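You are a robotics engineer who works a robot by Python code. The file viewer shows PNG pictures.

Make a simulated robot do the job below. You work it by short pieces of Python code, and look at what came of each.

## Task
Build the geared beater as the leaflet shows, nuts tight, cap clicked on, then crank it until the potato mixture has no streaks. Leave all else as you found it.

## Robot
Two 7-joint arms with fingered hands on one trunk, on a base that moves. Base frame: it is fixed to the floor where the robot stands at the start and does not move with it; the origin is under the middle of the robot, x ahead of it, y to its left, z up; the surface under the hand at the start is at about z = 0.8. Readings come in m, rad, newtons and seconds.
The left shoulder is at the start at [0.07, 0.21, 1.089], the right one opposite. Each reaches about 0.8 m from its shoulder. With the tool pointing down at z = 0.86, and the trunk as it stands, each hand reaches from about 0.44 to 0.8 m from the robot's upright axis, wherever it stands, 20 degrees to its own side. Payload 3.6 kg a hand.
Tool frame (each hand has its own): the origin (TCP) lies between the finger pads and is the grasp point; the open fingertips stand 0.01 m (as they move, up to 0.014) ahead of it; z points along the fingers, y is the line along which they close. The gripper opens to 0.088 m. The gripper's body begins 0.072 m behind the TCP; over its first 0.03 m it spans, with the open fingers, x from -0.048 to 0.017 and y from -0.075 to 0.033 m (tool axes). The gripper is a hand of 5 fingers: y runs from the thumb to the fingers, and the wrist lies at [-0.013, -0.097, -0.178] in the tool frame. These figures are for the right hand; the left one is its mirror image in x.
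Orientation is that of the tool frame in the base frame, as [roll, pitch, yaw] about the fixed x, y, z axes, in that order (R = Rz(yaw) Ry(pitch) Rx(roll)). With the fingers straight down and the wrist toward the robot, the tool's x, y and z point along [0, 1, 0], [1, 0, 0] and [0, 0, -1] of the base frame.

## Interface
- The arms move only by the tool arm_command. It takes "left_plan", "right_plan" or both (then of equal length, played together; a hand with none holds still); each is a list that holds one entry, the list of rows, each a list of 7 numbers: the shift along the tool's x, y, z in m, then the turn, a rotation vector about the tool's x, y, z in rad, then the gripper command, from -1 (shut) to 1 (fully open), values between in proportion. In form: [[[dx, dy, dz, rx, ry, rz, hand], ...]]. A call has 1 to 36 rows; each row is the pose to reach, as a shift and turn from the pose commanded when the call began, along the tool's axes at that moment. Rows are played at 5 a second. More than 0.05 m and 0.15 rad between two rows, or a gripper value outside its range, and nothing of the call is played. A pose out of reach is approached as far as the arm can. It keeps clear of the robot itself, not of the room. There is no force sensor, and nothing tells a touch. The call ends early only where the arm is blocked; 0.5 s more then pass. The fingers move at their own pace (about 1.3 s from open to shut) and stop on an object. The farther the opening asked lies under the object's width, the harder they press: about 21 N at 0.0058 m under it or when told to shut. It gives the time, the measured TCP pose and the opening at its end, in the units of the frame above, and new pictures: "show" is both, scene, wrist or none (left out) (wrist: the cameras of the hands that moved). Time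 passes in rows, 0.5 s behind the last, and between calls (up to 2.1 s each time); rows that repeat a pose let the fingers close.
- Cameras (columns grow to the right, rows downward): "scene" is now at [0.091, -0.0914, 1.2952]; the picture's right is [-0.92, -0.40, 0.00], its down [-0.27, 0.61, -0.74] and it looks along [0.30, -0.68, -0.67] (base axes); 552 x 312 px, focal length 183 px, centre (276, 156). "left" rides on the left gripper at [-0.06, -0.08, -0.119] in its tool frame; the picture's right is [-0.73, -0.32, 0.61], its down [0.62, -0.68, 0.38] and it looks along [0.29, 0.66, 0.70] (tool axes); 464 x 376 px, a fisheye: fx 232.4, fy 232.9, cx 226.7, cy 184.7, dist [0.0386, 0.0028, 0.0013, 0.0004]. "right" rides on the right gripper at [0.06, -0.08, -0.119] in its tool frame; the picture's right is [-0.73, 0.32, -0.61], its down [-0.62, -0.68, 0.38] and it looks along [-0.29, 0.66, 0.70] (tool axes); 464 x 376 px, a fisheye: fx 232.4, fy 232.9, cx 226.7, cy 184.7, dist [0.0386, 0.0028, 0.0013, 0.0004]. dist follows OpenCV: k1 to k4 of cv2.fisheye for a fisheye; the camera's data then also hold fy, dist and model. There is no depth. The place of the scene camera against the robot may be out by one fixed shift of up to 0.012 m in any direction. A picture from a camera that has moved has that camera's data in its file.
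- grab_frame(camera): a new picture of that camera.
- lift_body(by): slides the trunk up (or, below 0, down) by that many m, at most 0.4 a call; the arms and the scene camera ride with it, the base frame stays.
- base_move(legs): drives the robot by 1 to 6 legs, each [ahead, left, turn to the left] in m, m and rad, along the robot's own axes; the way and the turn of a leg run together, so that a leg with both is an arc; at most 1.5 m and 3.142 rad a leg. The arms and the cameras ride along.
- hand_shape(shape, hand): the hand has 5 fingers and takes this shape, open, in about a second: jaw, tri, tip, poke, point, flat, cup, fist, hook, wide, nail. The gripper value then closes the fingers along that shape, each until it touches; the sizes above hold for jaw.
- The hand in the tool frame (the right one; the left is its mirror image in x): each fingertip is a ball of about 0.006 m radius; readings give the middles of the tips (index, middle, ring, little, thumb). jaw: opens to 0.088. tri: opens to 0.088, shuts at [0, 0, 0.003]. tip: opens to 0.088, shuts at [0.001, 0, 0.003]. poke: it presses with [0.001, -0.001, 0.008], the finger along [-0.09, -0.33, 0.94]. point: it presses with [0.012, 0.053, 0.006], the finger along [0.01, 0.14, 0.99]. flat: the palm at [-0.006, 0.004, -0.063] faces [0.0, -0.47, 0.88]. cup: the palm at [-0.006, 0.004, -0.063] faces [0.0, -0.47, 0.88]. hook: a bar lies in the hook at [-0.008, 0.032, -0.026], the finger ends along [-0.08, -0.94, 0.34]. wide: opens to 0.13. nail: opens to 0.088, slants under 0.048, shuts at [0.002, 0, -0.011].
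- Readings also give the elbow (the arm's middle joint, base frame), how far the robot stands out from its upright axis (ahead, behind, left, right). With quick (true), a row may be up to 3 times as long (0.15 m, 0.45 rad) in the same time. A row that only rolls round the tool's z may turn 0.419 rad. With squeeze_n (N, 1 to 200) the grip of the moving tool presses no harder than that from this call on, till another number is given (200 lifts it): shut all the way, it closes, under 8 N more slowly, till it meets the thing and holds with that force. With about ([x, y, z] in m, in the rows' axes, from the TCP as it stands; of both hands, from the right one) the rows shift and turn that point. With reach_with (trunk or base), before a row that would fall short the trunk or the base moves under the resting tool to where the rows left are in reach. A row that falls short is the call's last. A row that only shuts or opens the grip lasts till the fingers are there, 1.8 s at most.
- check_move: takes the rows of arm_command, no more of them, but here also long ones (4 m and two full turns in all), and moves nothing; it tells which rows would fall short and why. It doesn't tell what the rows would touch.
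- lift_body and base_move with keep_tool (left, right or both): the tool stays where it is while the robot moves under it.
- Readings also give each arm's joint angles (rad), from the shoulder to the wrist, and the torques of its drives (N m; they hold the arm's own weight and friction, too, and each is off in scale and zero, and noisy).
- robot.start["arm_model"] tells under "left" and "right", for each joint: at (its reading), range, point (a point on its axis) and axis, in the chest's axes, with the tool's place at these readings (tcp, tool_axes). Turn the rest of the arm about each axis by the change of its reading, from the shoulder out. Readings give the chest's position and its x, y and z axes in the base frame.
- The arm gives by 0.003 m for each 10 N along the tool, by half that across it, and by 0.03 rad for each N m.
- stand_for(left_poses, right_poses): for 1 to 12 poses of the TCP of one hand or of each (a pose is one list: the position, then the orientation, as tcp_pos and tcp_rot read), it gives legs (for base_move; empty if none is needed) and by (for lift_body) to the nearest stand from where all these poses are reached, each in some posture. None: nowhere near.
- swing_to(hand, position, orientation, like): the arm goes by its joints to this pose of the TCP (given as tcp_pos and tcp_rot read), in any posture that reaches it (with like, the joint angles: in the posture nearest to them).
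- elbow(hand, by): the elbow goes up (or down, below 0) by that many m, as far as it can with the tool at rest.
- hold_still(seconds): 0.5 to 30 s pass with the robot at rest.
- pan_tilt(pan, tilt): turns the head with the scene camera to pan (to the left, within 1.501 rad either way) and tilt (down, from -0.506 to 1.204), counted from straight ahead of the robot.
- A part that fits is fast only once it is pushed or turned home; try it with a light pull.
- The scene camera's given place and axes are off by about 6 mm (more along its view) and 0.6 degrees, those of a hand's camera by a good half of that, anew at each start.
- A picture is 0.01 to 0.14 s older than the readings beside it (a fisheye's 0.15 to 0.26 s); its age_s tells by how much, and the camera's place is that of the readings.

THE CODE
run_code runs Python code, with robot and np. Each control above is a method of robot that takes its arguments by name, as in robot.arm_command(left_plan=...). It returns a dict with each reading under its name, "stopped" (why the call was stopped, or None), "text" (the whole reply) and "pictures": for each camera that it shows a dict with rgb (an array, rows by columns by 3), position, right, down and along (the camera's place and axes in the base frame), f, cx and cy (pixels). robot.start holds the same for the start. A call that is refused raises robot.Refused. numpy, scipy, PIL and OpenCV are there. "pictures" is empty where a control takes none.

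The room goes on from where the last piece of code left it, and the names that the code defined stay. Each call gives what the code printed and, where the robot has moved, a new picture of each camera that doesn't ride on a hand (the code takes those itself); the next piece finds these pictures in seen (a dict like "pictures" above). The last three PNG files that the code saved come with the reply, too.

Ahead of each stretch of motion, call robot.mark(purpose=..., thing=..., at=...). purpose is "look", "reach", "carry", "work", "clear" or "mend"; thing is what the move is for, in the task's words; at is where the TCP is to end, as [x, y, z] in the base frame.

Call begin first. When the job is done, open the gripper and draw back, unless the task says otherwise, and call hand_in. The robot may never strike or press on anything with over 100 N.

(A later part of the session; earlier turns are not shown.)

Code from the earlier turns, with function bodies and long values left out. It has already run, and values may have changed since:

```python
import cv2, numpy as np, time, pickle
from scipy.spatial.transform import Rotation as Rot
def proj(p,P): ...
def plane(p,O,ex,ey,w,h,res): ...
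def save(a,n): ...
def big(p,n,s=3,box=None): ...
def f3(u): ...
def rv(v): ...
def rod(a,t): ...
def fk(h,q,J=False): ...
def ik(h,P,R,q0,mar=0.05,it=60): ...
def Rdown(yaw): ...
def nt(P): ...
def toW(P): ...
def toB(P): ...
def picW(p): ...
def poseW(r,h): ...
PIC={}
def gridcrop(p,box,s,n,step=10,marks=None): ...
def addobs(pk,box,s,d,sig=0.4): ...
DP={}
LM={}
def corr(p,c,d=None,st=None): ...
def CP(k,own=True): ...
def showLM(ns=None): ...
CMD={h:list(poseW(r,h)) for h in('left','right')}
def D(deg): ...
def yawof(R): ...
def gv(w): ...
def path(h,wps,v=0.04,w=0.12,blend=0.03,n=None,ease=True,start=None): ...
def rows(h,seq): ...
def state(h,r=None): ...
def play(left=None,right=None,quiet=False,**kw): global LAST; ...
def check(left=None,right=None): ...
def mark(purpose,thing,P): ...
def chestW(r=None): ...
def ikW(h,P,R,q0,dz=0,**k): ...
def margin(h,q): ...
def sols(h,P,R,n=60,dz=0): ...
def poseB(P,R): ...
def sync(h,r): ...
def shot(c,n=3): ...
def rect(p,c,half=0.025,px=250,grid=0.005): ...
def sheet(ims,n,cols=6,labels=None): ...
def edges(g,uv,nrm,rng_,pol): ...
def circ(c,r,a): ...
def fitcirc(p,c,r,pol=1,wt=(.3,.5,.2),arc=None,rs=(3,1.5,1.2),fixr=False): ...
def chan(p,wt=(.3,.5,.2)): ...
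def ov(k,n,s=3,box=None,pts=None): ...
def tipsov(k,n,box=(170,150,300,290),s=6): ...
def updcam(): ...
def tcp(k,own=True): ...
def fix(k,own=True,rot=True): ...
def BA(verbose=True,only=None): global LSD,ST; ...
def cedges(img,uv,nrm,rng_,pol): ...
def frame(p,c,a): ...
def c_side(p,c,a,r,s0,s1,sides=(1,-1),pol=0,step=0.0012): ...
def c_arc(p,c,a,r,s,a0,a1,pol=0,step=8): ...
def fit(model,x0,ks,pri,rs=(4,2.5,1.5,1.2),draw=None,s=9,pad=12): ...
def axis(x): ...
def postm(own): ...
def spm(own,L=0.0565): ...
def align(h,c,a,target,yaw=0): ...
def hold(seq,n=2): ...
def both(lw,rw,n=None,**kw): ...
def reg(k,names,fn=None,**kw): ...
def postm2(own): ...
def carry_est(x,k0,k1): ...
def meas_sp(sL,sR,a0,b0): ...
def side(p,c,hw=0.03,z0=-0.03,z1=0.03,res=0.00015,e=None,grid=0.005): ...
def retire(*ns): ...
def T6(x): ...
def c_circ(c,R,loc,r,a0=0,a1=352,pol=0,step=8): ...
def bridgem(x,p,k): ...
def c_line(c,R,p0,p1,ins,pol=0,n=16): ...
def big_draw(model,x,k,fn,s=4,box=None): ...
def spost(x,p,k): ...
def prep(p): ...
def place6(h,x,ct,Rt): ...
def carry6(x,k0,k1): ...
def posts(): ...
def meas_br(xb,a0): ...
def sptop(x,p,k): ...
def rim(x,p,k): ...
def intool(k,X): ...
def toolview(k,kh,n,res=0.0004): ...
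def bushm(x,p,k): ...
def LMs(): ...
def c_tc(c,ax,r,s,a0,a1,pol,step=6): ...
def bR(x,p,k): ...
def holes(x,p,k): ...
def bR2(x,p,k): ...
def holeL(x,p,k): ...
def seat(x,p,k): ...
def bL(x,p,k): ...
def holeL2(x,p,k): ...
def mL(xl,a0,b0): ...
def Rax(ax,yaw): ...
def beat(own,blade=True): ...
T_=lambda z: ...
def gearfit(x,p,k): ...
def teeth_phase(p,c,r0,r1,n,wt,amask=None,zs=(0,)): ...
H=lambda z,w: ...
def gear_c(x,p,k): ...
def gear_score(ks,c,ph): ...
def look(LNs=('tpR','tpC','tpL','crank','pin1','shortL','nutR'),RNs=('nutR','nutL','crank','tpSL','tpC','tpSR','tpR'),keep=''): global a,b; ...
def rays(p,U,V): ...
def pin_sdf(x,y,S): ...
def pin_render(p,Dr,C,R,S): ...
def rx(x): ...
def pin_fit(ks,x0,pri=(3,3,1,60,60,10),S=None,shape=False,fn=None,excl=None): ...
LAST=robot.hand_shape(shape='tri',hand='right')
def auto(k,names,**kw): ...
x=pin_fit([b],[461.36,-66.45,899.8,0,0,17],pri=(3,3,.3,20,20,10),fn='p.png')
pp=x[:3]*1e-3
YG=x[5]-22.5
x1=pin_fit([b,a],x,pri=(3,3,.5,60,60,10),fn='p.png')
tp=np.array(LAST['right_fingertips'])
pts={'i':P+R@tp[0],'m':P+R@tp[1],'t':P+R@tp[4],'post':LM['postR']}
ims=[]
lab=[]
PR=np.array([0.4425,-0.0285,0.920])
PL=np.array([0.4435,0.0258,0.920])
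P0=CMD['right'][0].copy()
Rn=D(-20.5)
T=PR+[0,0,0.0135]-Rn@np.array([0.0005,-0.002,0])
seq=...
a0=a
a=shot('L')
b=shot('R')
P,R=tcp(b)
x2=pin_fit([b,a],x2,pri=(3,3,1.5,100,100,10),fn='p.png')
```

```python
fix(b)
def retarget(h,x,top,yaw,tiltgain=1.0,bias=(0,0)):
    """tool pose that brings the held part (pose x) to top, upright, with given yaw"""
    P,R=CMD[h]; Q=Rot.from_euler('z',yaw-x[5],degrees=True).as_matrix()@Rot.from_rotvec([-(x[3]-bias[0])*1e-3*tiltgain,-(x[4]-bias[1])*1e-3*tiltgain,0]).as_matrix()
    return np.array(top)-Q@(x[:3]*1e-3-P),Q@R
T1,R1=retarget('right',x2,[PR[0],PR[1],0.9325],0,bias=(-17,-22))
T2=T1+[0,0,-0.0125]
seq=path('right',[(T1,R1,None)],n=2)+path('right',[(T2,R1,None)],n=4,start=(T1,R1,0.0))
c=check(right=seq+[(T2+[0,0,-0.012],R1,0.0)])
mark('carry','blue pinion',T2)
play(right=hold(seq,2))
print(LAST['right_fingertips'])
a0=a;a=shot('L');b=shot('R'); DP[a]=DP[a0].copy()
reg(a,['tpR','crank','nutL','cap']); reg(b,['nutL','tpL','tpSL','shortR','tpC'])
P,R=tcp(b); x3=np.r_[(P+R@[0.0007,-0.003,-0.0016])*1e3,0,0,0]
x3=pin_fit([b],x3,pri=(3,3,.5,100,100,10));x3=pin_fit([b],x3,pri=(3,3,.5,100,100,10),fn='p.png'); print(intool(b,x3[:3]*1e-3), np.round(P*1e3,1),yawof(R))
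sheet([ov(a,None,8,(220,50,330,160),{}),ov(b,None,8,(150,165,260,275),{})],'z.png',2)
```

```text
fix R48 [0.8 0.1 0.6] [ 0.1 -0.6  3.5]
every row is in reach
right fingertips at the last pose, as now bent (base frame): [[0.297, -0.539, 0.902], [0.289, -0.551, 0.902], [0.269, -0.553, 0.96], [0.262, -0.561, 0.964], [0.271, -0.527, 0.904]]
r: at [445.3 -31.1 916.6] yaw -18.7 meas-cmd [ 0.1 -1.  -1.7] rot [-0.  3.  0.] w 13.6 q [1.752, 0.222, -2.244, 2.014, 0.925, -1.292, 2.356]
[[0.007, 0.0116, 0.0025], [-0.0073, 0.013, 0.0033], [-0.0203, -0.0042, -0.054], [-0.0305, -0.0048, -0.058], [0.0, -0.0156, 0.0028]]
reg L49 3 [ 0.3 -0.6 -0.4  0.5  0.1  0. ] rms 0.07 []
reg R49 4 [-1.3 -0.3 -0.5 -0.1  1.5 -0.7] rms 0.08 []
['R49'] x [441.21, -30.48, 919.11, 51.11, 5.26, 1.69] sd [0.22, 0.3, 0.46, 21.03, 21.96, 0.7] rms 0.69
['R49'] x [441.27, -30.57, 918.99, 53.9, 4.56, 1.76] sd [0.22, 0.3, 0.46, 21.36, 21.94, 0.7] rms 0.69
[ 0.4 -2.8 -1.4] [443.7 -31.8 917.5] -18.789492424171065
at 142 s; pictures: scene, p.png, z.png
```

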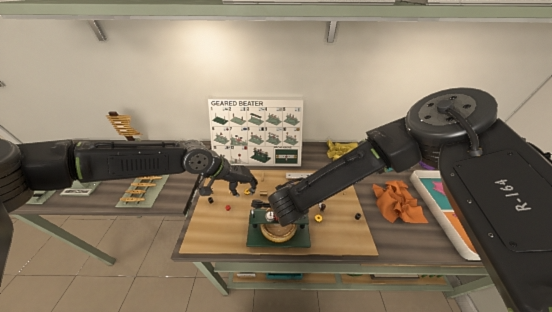

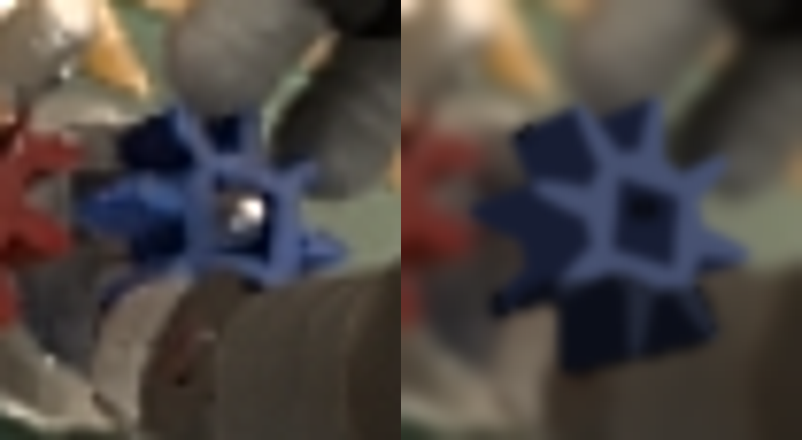

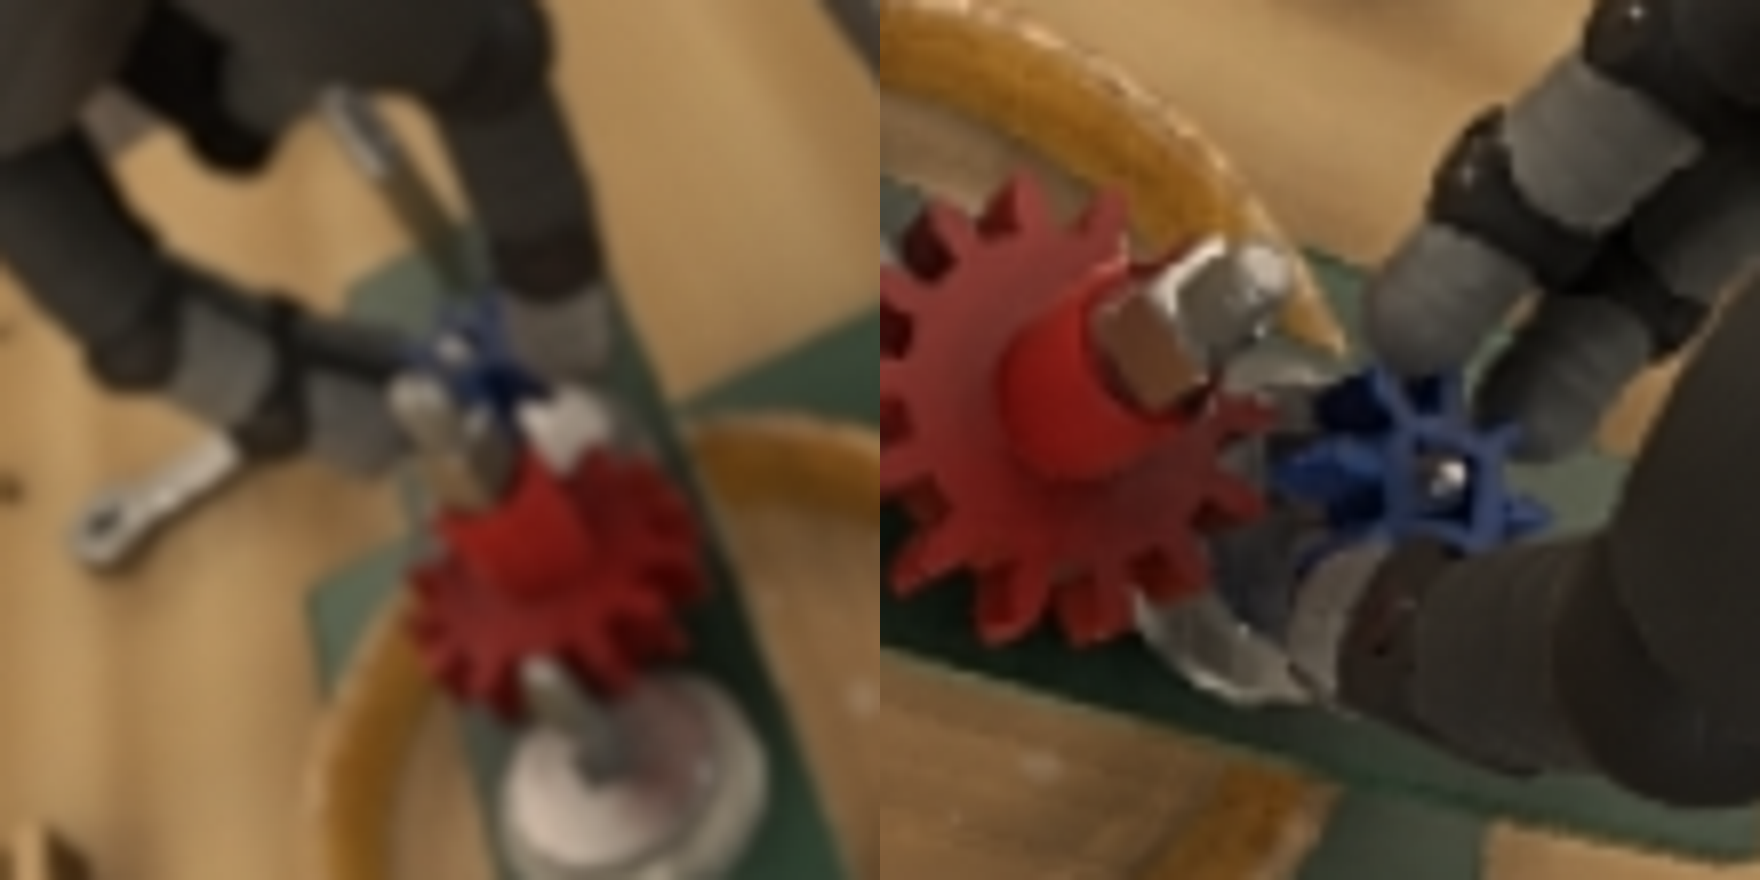

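```python
fix(b)
T1,R1=retarget('right',x3,[PR[0]-0.0002,PR[1]-0.0003,0.918],0.5,tiltgain=0.6,bias=(-10,-15))
T2=T1+[0,0,-0.0092]
seq=path('right',[(T1,R1,None)],n=2)+path('right',[(T2,R1,None)],n=5,start=(T1,R1,0.0))
mark('carry','blue pinion',T2)
play(right=hold(seq,2))
print(LAST['right_fingertips'])
a0=a;a=shot('L');b=shot('R'); DP[a]=DP[a0].copy()
reg(a,['tpR','crank','nutL','cap']); reg(b,['nutL','tpL','tpSL','shortR','tpC'])
P,R=tcp(b); x4=np.r_[(P+R@[0.0005,-0.0028,-0.0015])*1e3,0,0,0]
x4=pin_fit([b],x4,pri=(3,3,.7,100,100,10));x4=pin_fit([b],x4,pri=(3,3,.7,100,100,10),fn='p.png'); print(intool(b,x4[:3]*1e-3), np.round(P*1e3,1),yawof(R))
sheet([ov(a,None,8,(220,50,330,160),{}),ov(b,None,8,(150,165,260,275),{})],'z.png',2)
```

```text
fix R49 [-1.4 -1.7 -0.8] [ 0.1  5.4 -1.5]
r: at [446.7 -29.4 906.7] yaw -20.4 meas-cmd [ 1.9  0.8 -0.7] rot [ 1. -2. -4.] w 14.6 q [1.723, 0.178, -2.25, 1.969, 0.932, -1.33, 2.37]
[[0.0069, 0.0118, 0.0042], [-0.0076, 0.0132, 0.0034], [-0.0204, -0.0054, -0.0532], [-0.0305, -0.0048, -0.058], [0.001, -0.0162, 0.0021]]
reg L50 3 [ 0.4 -0.7 -0.5  0.4  0.2  0.3] rms 0.08 []
reg R50 4 [-0.2  0.2  0.2  1.3  0.3 -0.8] rms 0.09 []
['R50'] x [443.28, -28.52, 909.25, 47.37, 7.22, -1.66] sd [0.32, 0.47, 0.66, 26.27, 28.11, 0.95] rms 0.61
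['R50'] x [443.32, -28.56, 909.2, 49.19, 8.05, -1.51] sd [0.32, 0.47, 0.66, 27.3, 27.97, 0.93] rms 0.61
[ 0.7 -2.5 -1.4] [445.4 -30.1 907.7] -20.32449604038992
at 144 s; pictures: scene, p.png, z.png
```

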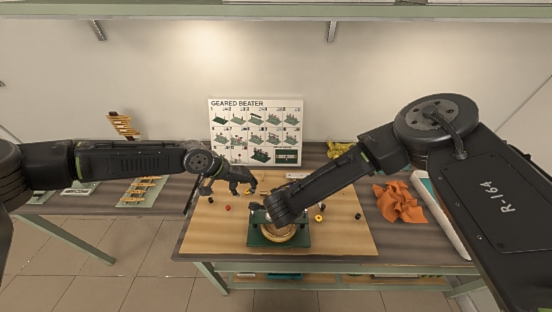

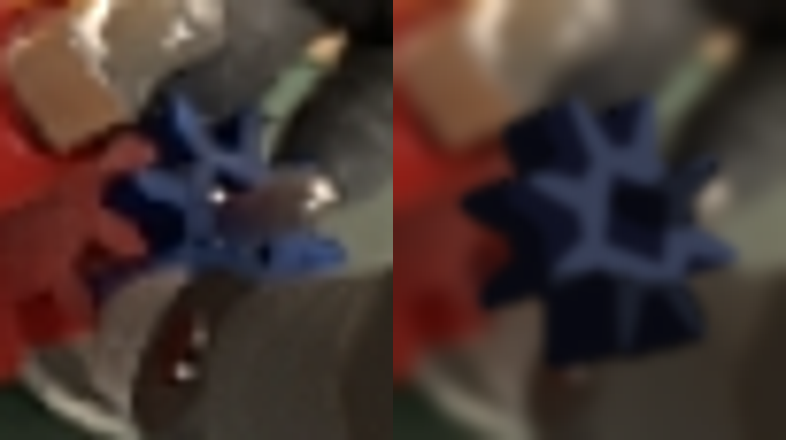

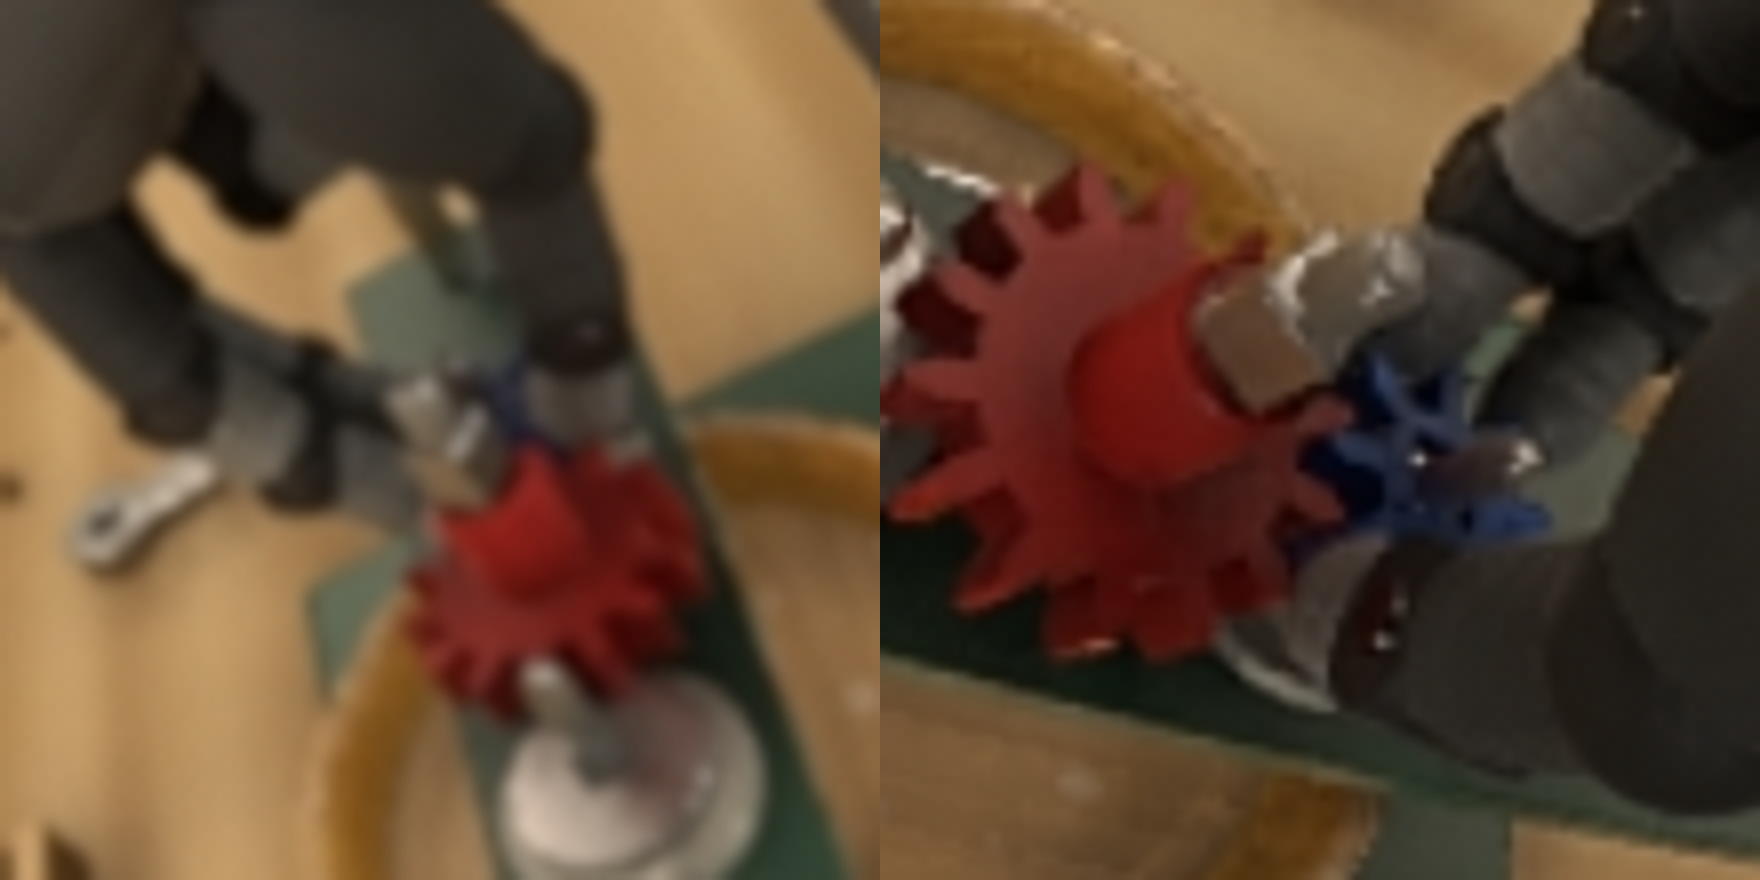

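```python
for y0 in [5.3,50.3]:
    xx=pin_fit(['R46','R48','R50'],[625.9,-59,821.6,0,0,y0],pri=(2,2,.5,10,10,10),fn='p%d.png'%int(y0))
ims=[]
for k in list(PIC):
    if k[0]=='R':
        p=CP(k); d=np.linalg.norm(p['position']-LM['pin1']); u,v=proj(p,LM['pin1'])
        if d<0.27 and 10<u<450 and 10<v<360: ims.append((k,d,rect(p,LM['pin1'],0.016,300)))
sheet([i for _,_,i in ims],'r.png',6,['%s %.2f'%(k,d) for k,d,_ in ims])
```

```text
['R46', 'R48', 'R50'] x [625.88, -58.76, 821.55, -3.58, -2.92, 5.66] sd [0.41, 0.17, 0.36, 7.9, 8.48, 0.62] rms 0.67
['R46', 'R48', 'R50'] x [625.81, -58.74, 821.55, -3.67, -3.78, 50.62] sd [0.4, 0.17, 0.36, 8.01, 8.36, 0.59] rms 0.66
at 144 s; pictures: p5.png, p50.png, r.png
```

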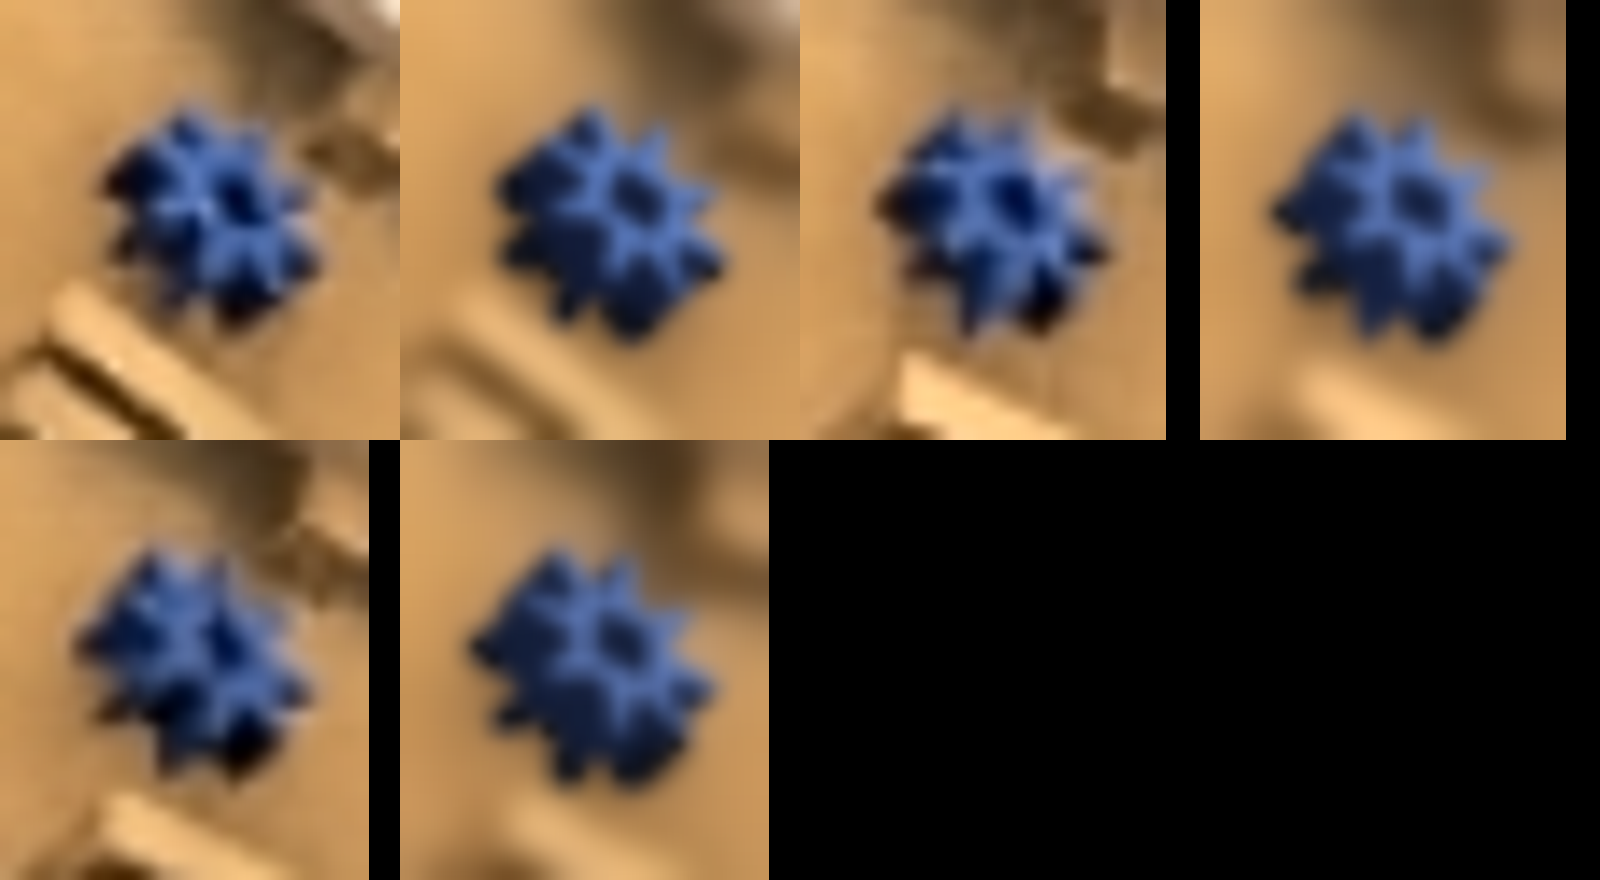

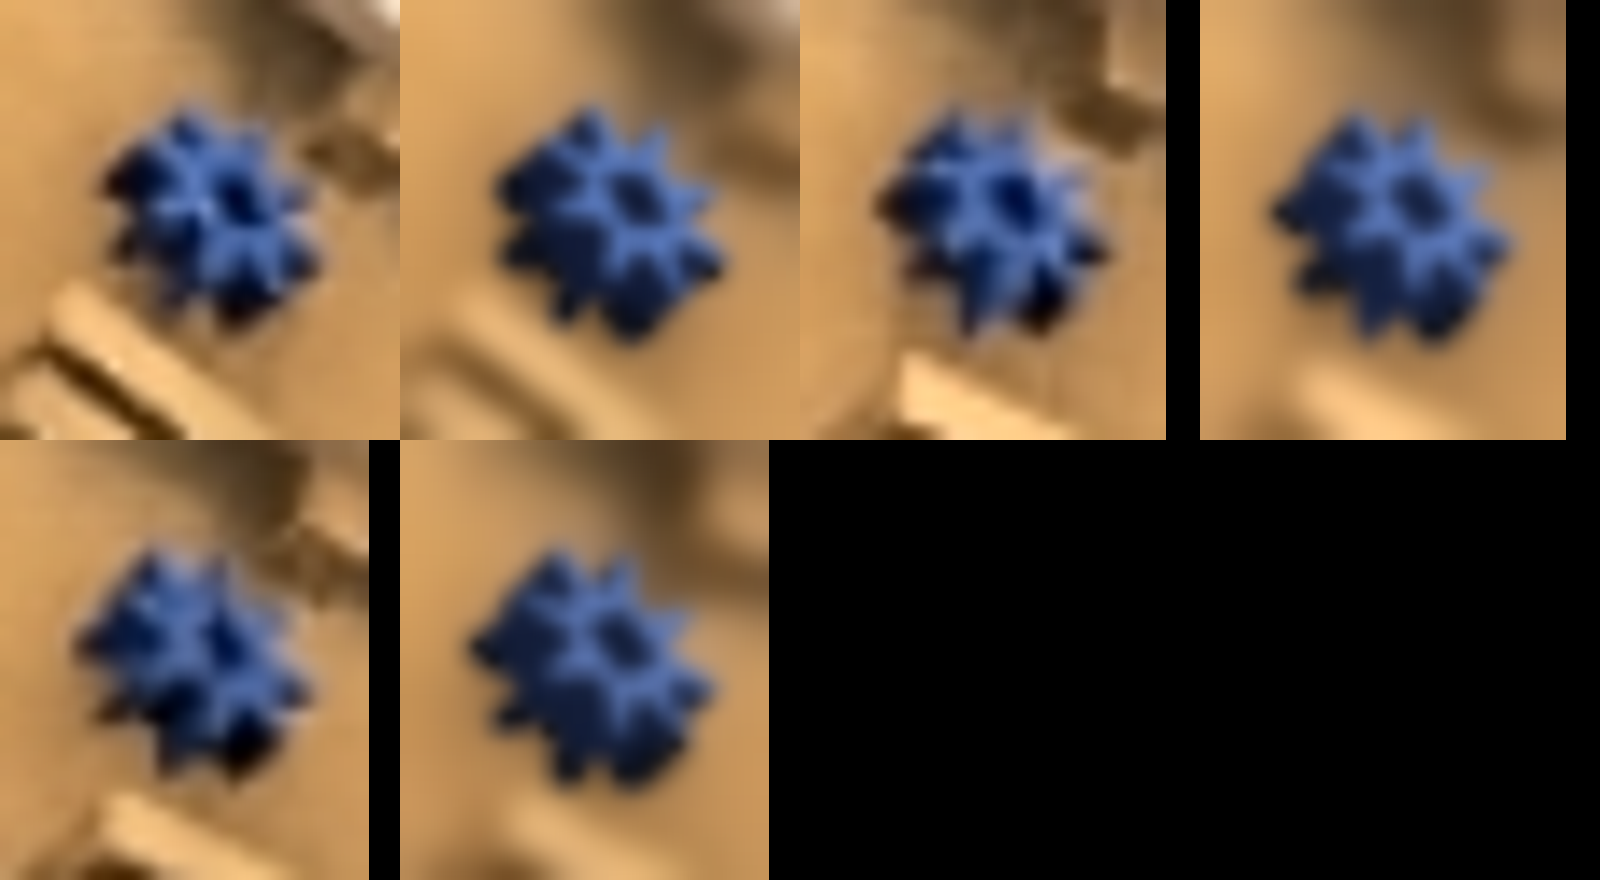

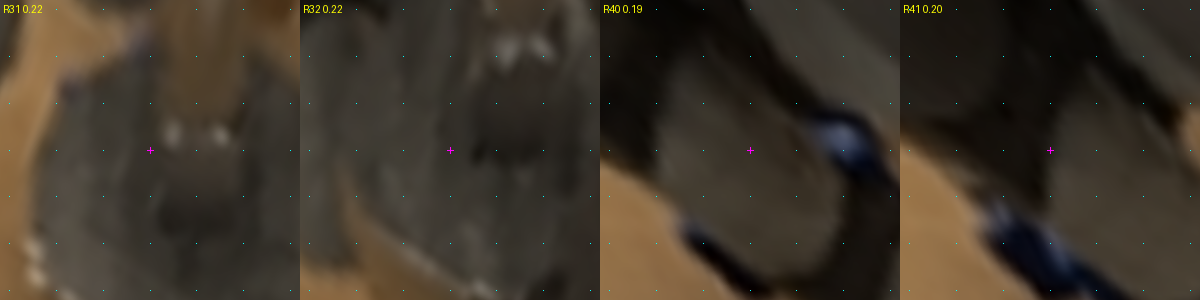

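```python
fix(b)
P0,R0_=CMD['right'][0].copy(),CMD['right'][1].copy()
p1=np.array([0.6258,-0.0587,0.8215]); YG=73.1
mark('clear','blue pinion',P0+[0,0,0.03])
s=[(P0+[-0.0004,0,-0.0007],R0_,0.0),(P0+[-0.0004,0,-0.0007],R0_,0.027),(P0+[-0.0004,0,-0.0007],R0_,0.027)]
s+=path('right',[(P0+[0,-0.002,0.032],R0_,0.03)],n=3,ease=False,start=s[-1])
play(right=s)
mark('reach','blue pinion',p1+[0,0,0.011])
seq=path('right',[((0.47,-0.045,0.952),D(0),0.03),((0.58,-0.06,0.925),D(55),None),(p1+[0,0,0.05],D(YG),None),(p1+[0,0,0.011],D(YG),None)],v=0.035,w=0.135)
print(len(seq)); 
play(right=hold(seq,2))
print(LAST['right_fingertips'])
a0=a;a=shot('L');b=shot('R'); DP[a]=DP[a0].copy()
reg(a,['tpR','crank','nutL','cap']); reg(b,['nutL','tpL','tpSL','tpC','shortL','cap','nutR'],fn='r.png')
for y0 in (5.6,50.6):
    x=pin_fit([b],[625.8,-58.7,821.5,0,0,y0],pri=(3,3,.3,20,20,10),fn='p.png'); print(intool(b,x[:3]*1e-3), np.round(tcp(b)[0]*1e3,1),yawof(tcp(b)[1]))
sheet([ov(a,None,2,pts={}),ov(b,None,2,pts={})],'ab.png',2)
```

```text
fix R50 [0.7 0.1 0.4] [ 1.8 -2.9 -3.5]
r: at [445.4 -32.3 937.9] yaw -20.4 meas-cmd [-0.1 -0.2 -1.8] rot [ 1. -3. -1.] w 28.1 q [1.82, 0.208, -2.217, 2.039, 1.011, -1.342, 2.346]
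15
r: at [627.6 -58.5 834.2] yaw 73.1 meas-cmd [1.8 0.2 1.7] rot [-4.  0. -1.] w 28.1 q [1.199, 0.236, -1.66, 0.651, 2.124, -0.813, -1.182]
[[0.0078, 0.0213, 0.0037], [-0.0065, 0.0209, 0.0027], [-0.0217, -0.0061, -0.0469], [-0.0311, -0.0073, -0.0522], [0.0005, -0.0217, 0.0025]]
reg L51 3 [ 0.3 -0.6 -0.4  0.3  0.2  0.1] rms 0.06 []
reg R51 4 [ 0.8  1.3 -0.9  0.5 -0.   0. ] rms 0.08 []
['R51'] x [626.08, -58.81, 821.44, 15.17, 10.9, 6.07] sd [0.2, 0.17, 0.29, 13.51, 13.53, 0.49] rms 0.37
[ 0.9 -1.3 11.7] [627.3 -57.7 833.2] 73.0392897748078
['R51'] x [626.1, -58.78, 821.44, 15.27, 7.32, 51.05] sd [0.2, 0.16, 0.29, 13.92, 14.21, 0.48] rms 0.34
[ 0.9 -1.3 11.7] [627.3 -57.7 833.2] 73.0392897748078
at 151 s; pictures: scene, r.png, p.png, ab.png
```

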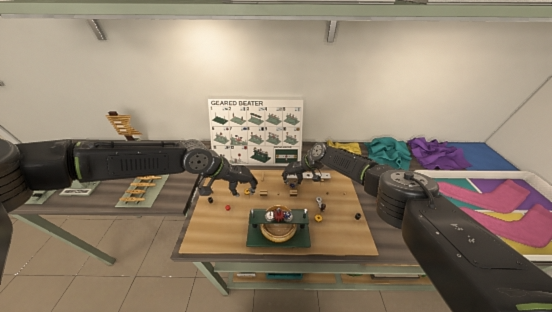

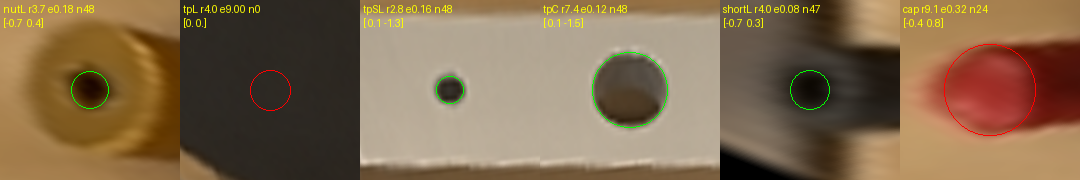

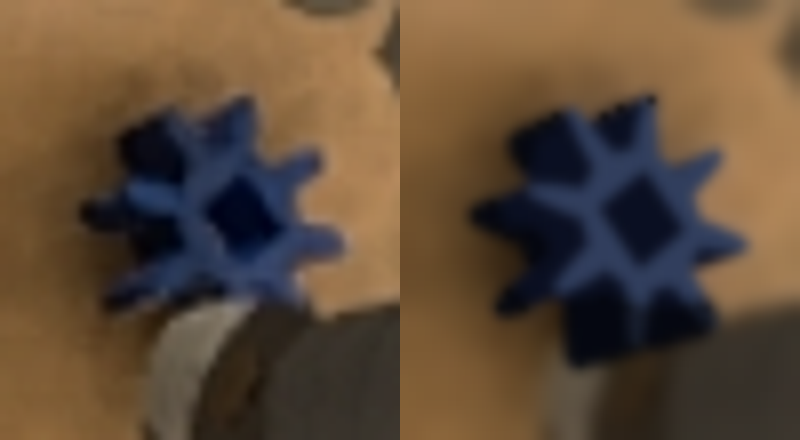

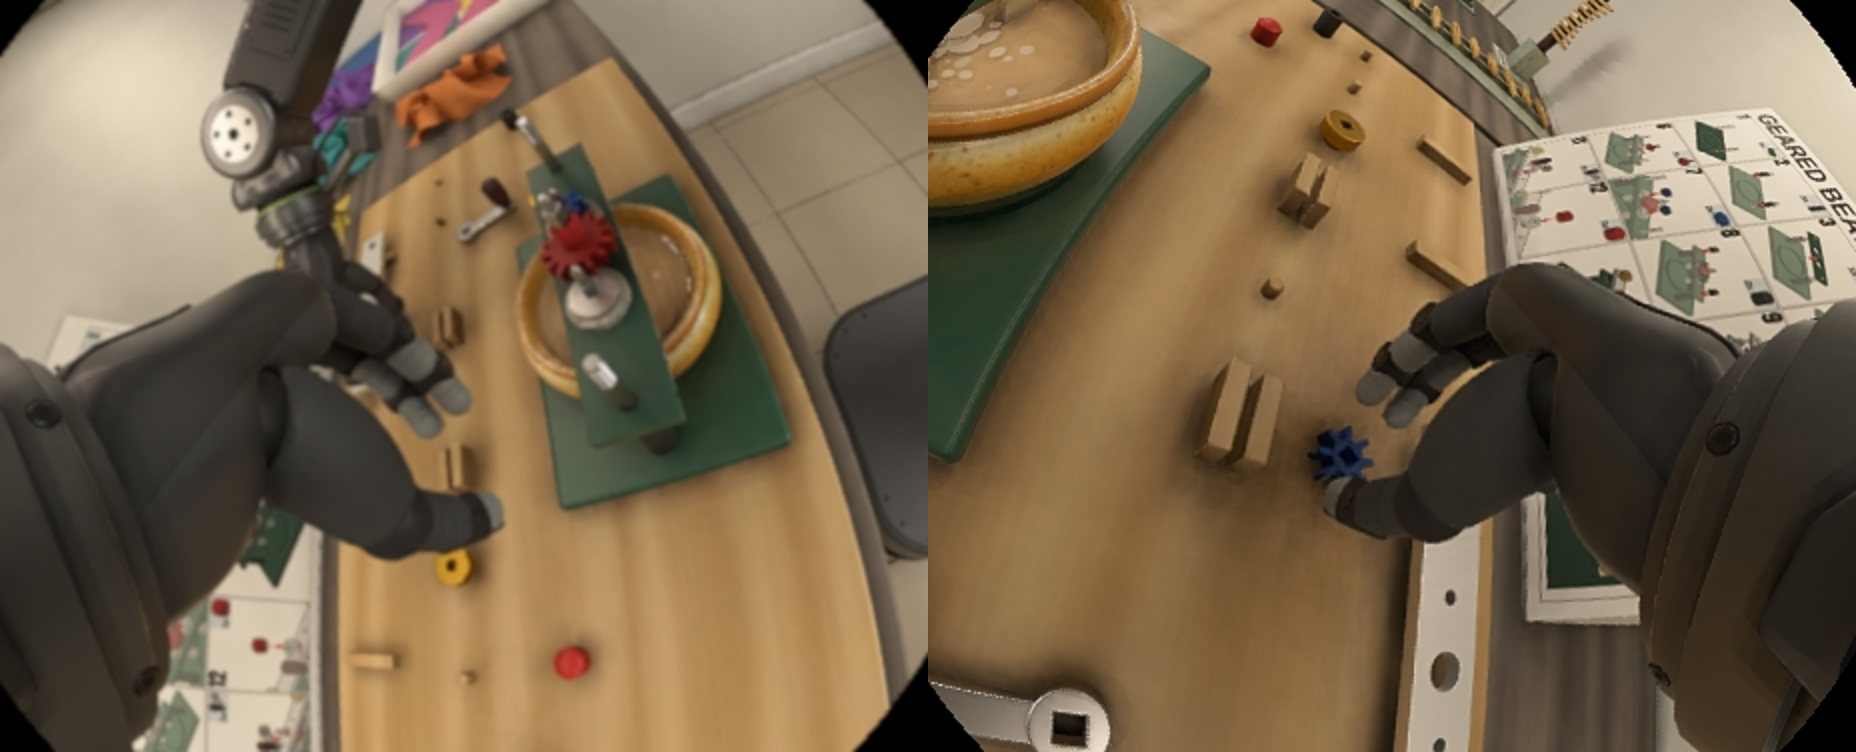

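```python
fix(b)
p1=x[:3]*1e-3; YG=x[5]+22.5
T=p1+[0.0,0,-0.0022]
mark('reach','blue pinion',T)
seq=path('right',[(T,D(YG),0.03)],n=4)
seq=hold(seq,1)+[(T,D(YG),0.0)]*2
play(right=seq,squeeze_n=5)
print(LAST['right_fingertips'])
b=shot('R'); reg(b,['nutL','tpSL','tpC','shortL'])
x1=pin_fit([b],x,pri=(3,3,.3,60,60,10),fn='p.png'); print(intool(b,x1[:3]*1e-3), np.round(tcp(b)[0]*1e3,1),yawof(tcp(b)[1]))
P,R=tcp(b); tp=np.array(LAST['right_fingertips'])
pts={'i':P+R@tp[0],'m':P+R@tp[1],'t':P+R@tp[4]}
ov(b,'z.png',7,(160,160,280,270),pts)
```

```text
fix R51 [1.5 1.  0.7] [-3.9  0.3 -1.1]
r: at [626.1 -58.3 821. ] yaw 73.6 meas-cmd [0.  0.5 1.8] rot [5. 2. 2.] w 14.0 q [1.162, 0.194, -1.621, 0.557, 2.142, -0.834, -1.262]
[[0.0079, 0.0078, 0.0033], [-0.0066, 0.0137, 0.0029], [-0.0217, -0.0061, -0.0469], [-0.0311, -0.0073, -0.0522], [0.0001, -0.0179, 0.0031]]
reg R52 3 [ 0.6  1.  -0.1  1.1 -0.  -1. ] rms 0.05 []
['R52'] x [625.66, -59.7, 821.4, 42.63, 25.21, 43.51] sd [0.24, 0.2, 0.3, 30.4, 23.86, 0.93] rms 0.33
[-0.4 -2.6 -1.1] [626.  -57.1 820.4] 73.60213014708243
at 153 s; pictures: scene, p.png, z.png
```

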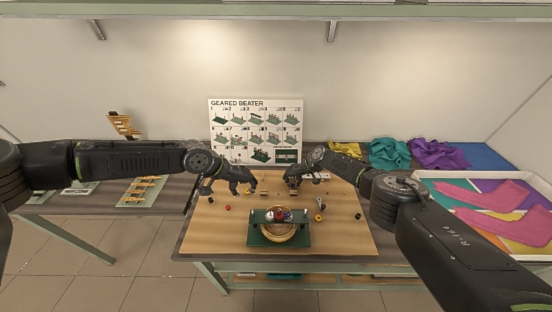

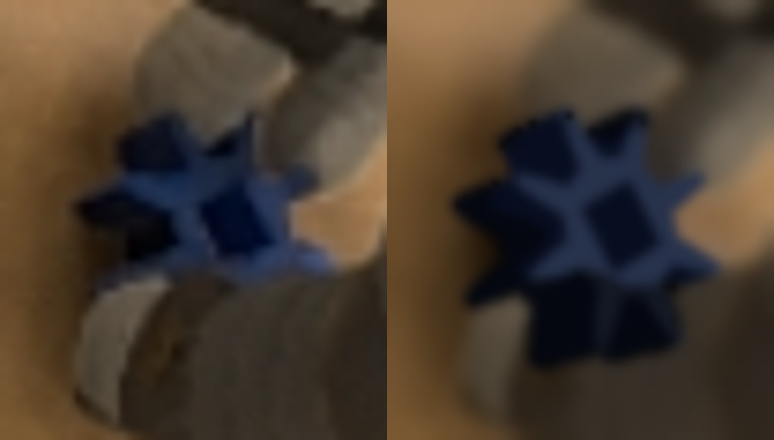

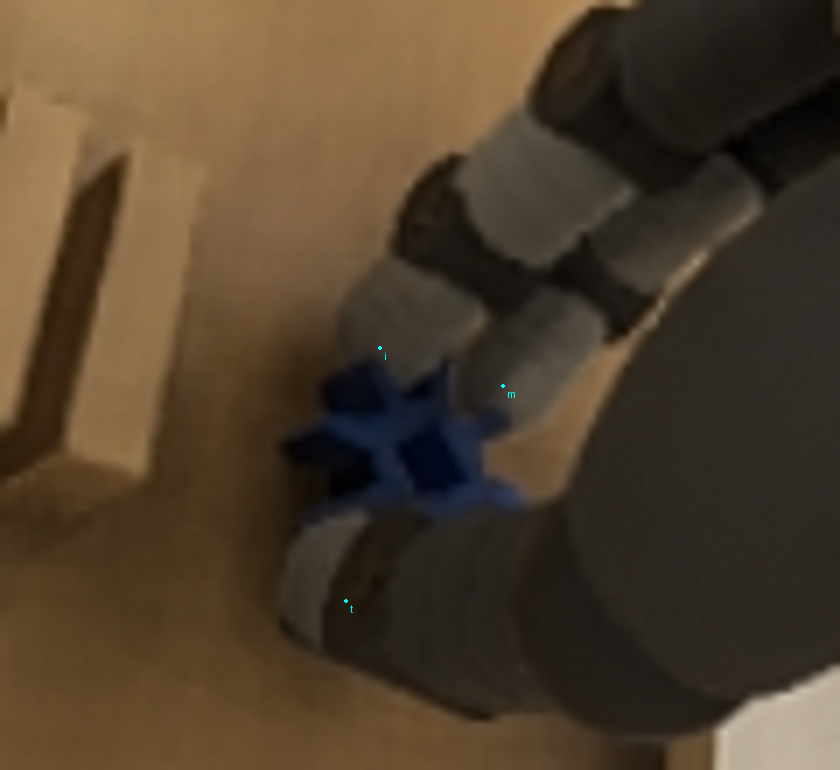

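```python
fix(b); retire('pin1') if 'retire' in globals() else None
P0=CMD['right'][0].copy(); Rn=D(30)
T=PL+[0,0,0.0135]-Rn@np.array([-0.0004,-0.0026,0])
rw=[(P0+[-0.001,0,0.035],None,None),((0.56,-0.02,0.925),D(55),None),(T+[0.035,0.0,0.018],D(34),None),(T+[0,0,0.008],Rn,None),(T,Rn,None)]
rs=path('right',rw,v=0.022,blend=0.02); n=len(rs); print(n)
ls=path('left',[((0.515,0.185,0.94),D(-75),0.034)],n=7)
check(left=ls,right=rs)
mark('carry','blue pinion',T)
play(left=ls,right=hold(rs,2))
print(LAST['right_fingertips'])
a=shot('L');b=shot('R')
reg(a,['tpR','tpC','tpL','crank','nutR','nutL','cap','shortL','shortR'],fn='r.png'); reg(b,['nutL','tpL','tpSL','shortR','nutR','crank','shortL'])
P,R=tcp(b); x2=np.r_[(P+R@[-0.0004,-0.0026,-0.0012])*1e3,0,0,0]
x2=pin_fit([b,a],x2,pri=(3,3,1.5,100,100,10));x2=pin_fit([b,a],x2,pri=(3,3,1.5,100,100,10),fn='p.png'); print(intool(b,x2[:3]*1e-3), np.round(P*1e3,1),yawof(R))
sheet([ov(a,None,2,pts={}),ov(b,None,2,pts={})],'ab.png',2)
```

```text
fix R52 [-0.1  1.6  1.1] [ 6.4 -0.8  0.9]
14
every row is in reach
left fingertips at the last pose, as now bent (base frame): [[0.412, -0.379, 0.935], [0.426, -0.38, 0.936], [0.442, -0.354, 0.986], [0.452, -0.354, 0.991], [0.423, -0.337, 0.936]]
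right fingertips at the last pose, as now bent (base frame): [[0.309, -0.474, 0.927], [0.318, -0.488, 0.929], [0.3, -0.505, 0.979], [0.301, -0.515, 0.984], [0.285, -0.487, 0.929]]
l: at [513.4 184.1 939.6] yaw -74.6 meas-cmd [-1.6 -0.9 -0.4] rot [-4.  0.  6.] w 31.0 q [1.548, 0.909, -1.916, 1.642, 2.051, -0.709, -0.883]
r: at [445.6  23.  931.6] yaw 30.3 meas-cmd [ 0.  -4.4 -1.9] rot [-7.  1.  5.] w 11.7 q [1.588, 0.415, -2.019, 2.037, 0.67, -1.0, 1.477]
[[0.0079, 0.0092, 0.0022], [-0.007, 0.0127, 0.0027], [-0.0211, -0.0035, -0.0528], [-0.0316, -0.0045, -0.0581], [-0.0001, -0.0154, 0.0024]]
reg L52 4 [-0.3 -1.2  0.3 -1.3 -0.1 -0.8] rms 0.04 []
reg R53 4 [-0.1 -0.1  0.3  0.3 -0.5  0.8] rms 0.14 []
['R53', 'L52'] x [443.69, 20.08, 933.07, -7.41, -44.02, -2.42] sd [0.3, 0.11, 0.34, 20.06, 26.42, 0.69] rms 0.66
['R53', 'L52'] x [443.71, 20.07, 933.02, 0.15, -60.22, -2.48] sd [0.33, 0.11, 0.35, 19.74, 26.65, 0.68] rms 0.66
[-1.2 -2.7 -0.6] [445.5  22.4 932.4] 30.23764349472249
at 157 s; pictures: scene, r.png, p.png, ab.png
```

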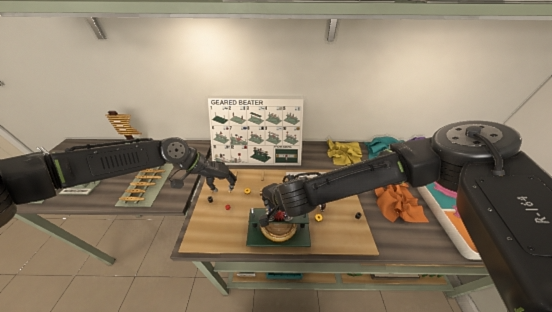

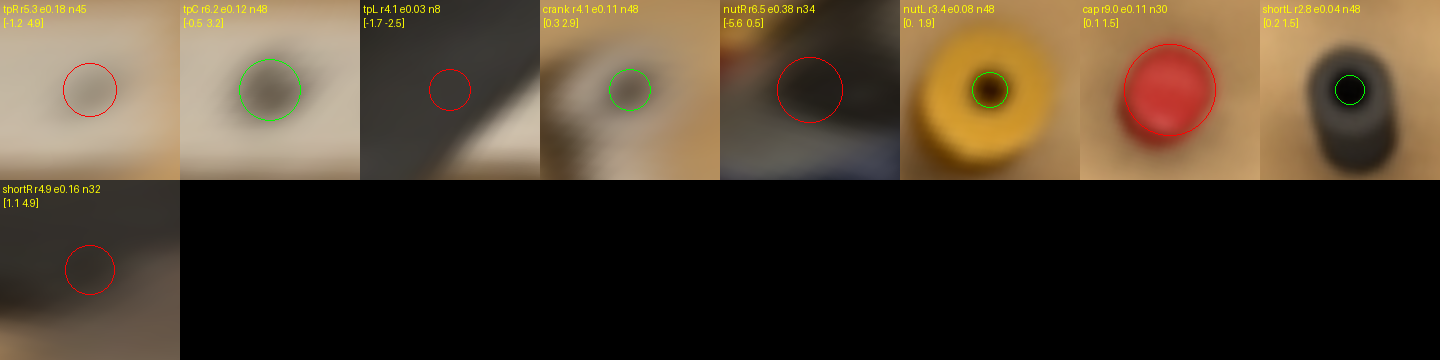

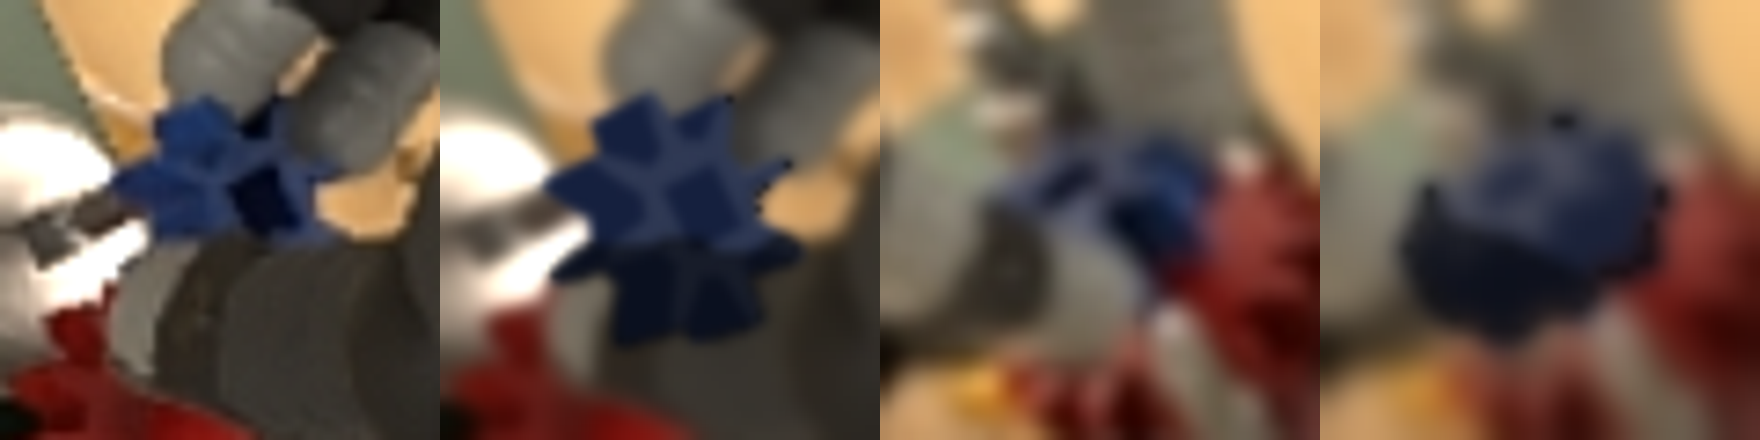

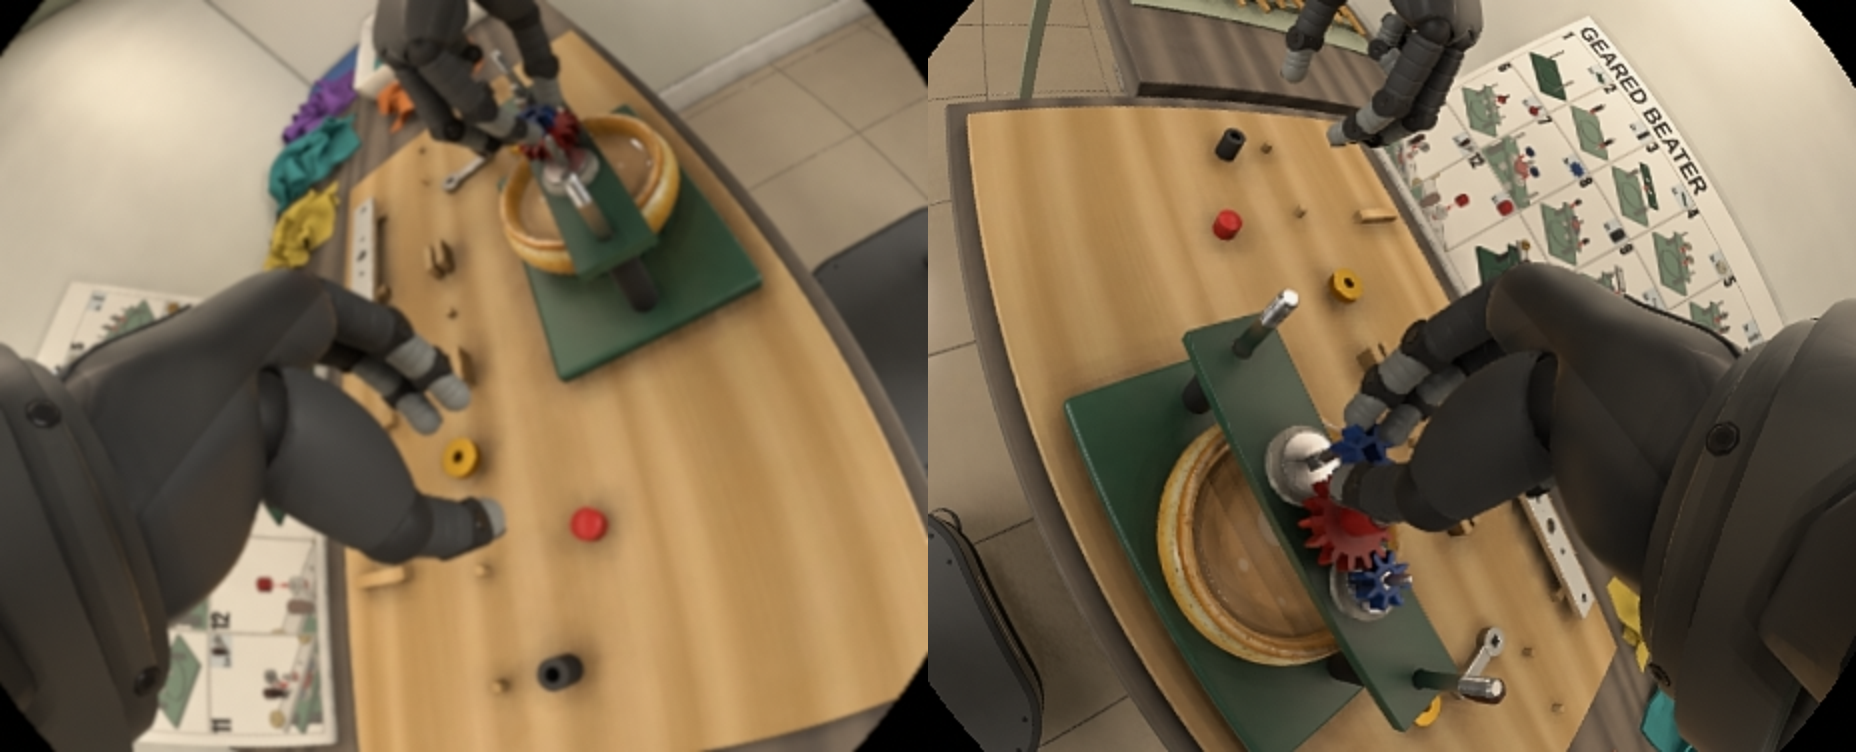

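```python
xr=pin_fit([b],[442.5,-28.5,909,0,0,0],pri=(1,1,2,40,40,10),fn='p.png')
print(teeth_phase(CP(b),[0.4428,-0.0009,0.908],0.0155,0.018,14,(0.5,-0.25,-0.25),amask=lambda a:(a>140)&(a<250)))
sheet([rect(CP(b),[0.4428,-0.0009,0.908],0.045,900),side(CP(b),np.array([0.4435,0.0258,0.910]),0.016,-0.016,0.016,res=0.00005),side(CP(a),np.array([0.4435,0.0258,0.910]),0.016,-0.016,0.016,res=0.0001)],'r.png',2)
```

```text
['R53'] x [442.88, -28.43, 907.7, -16.24, -3.75, -1.11] sd [0.54, 0.34, 0.8, 13.74, 15.48, 0.43] rms 0.85
(np.float64(0.71), np.float64(23.5), 0)
at 157 s; pictures: p.png, r.png
```

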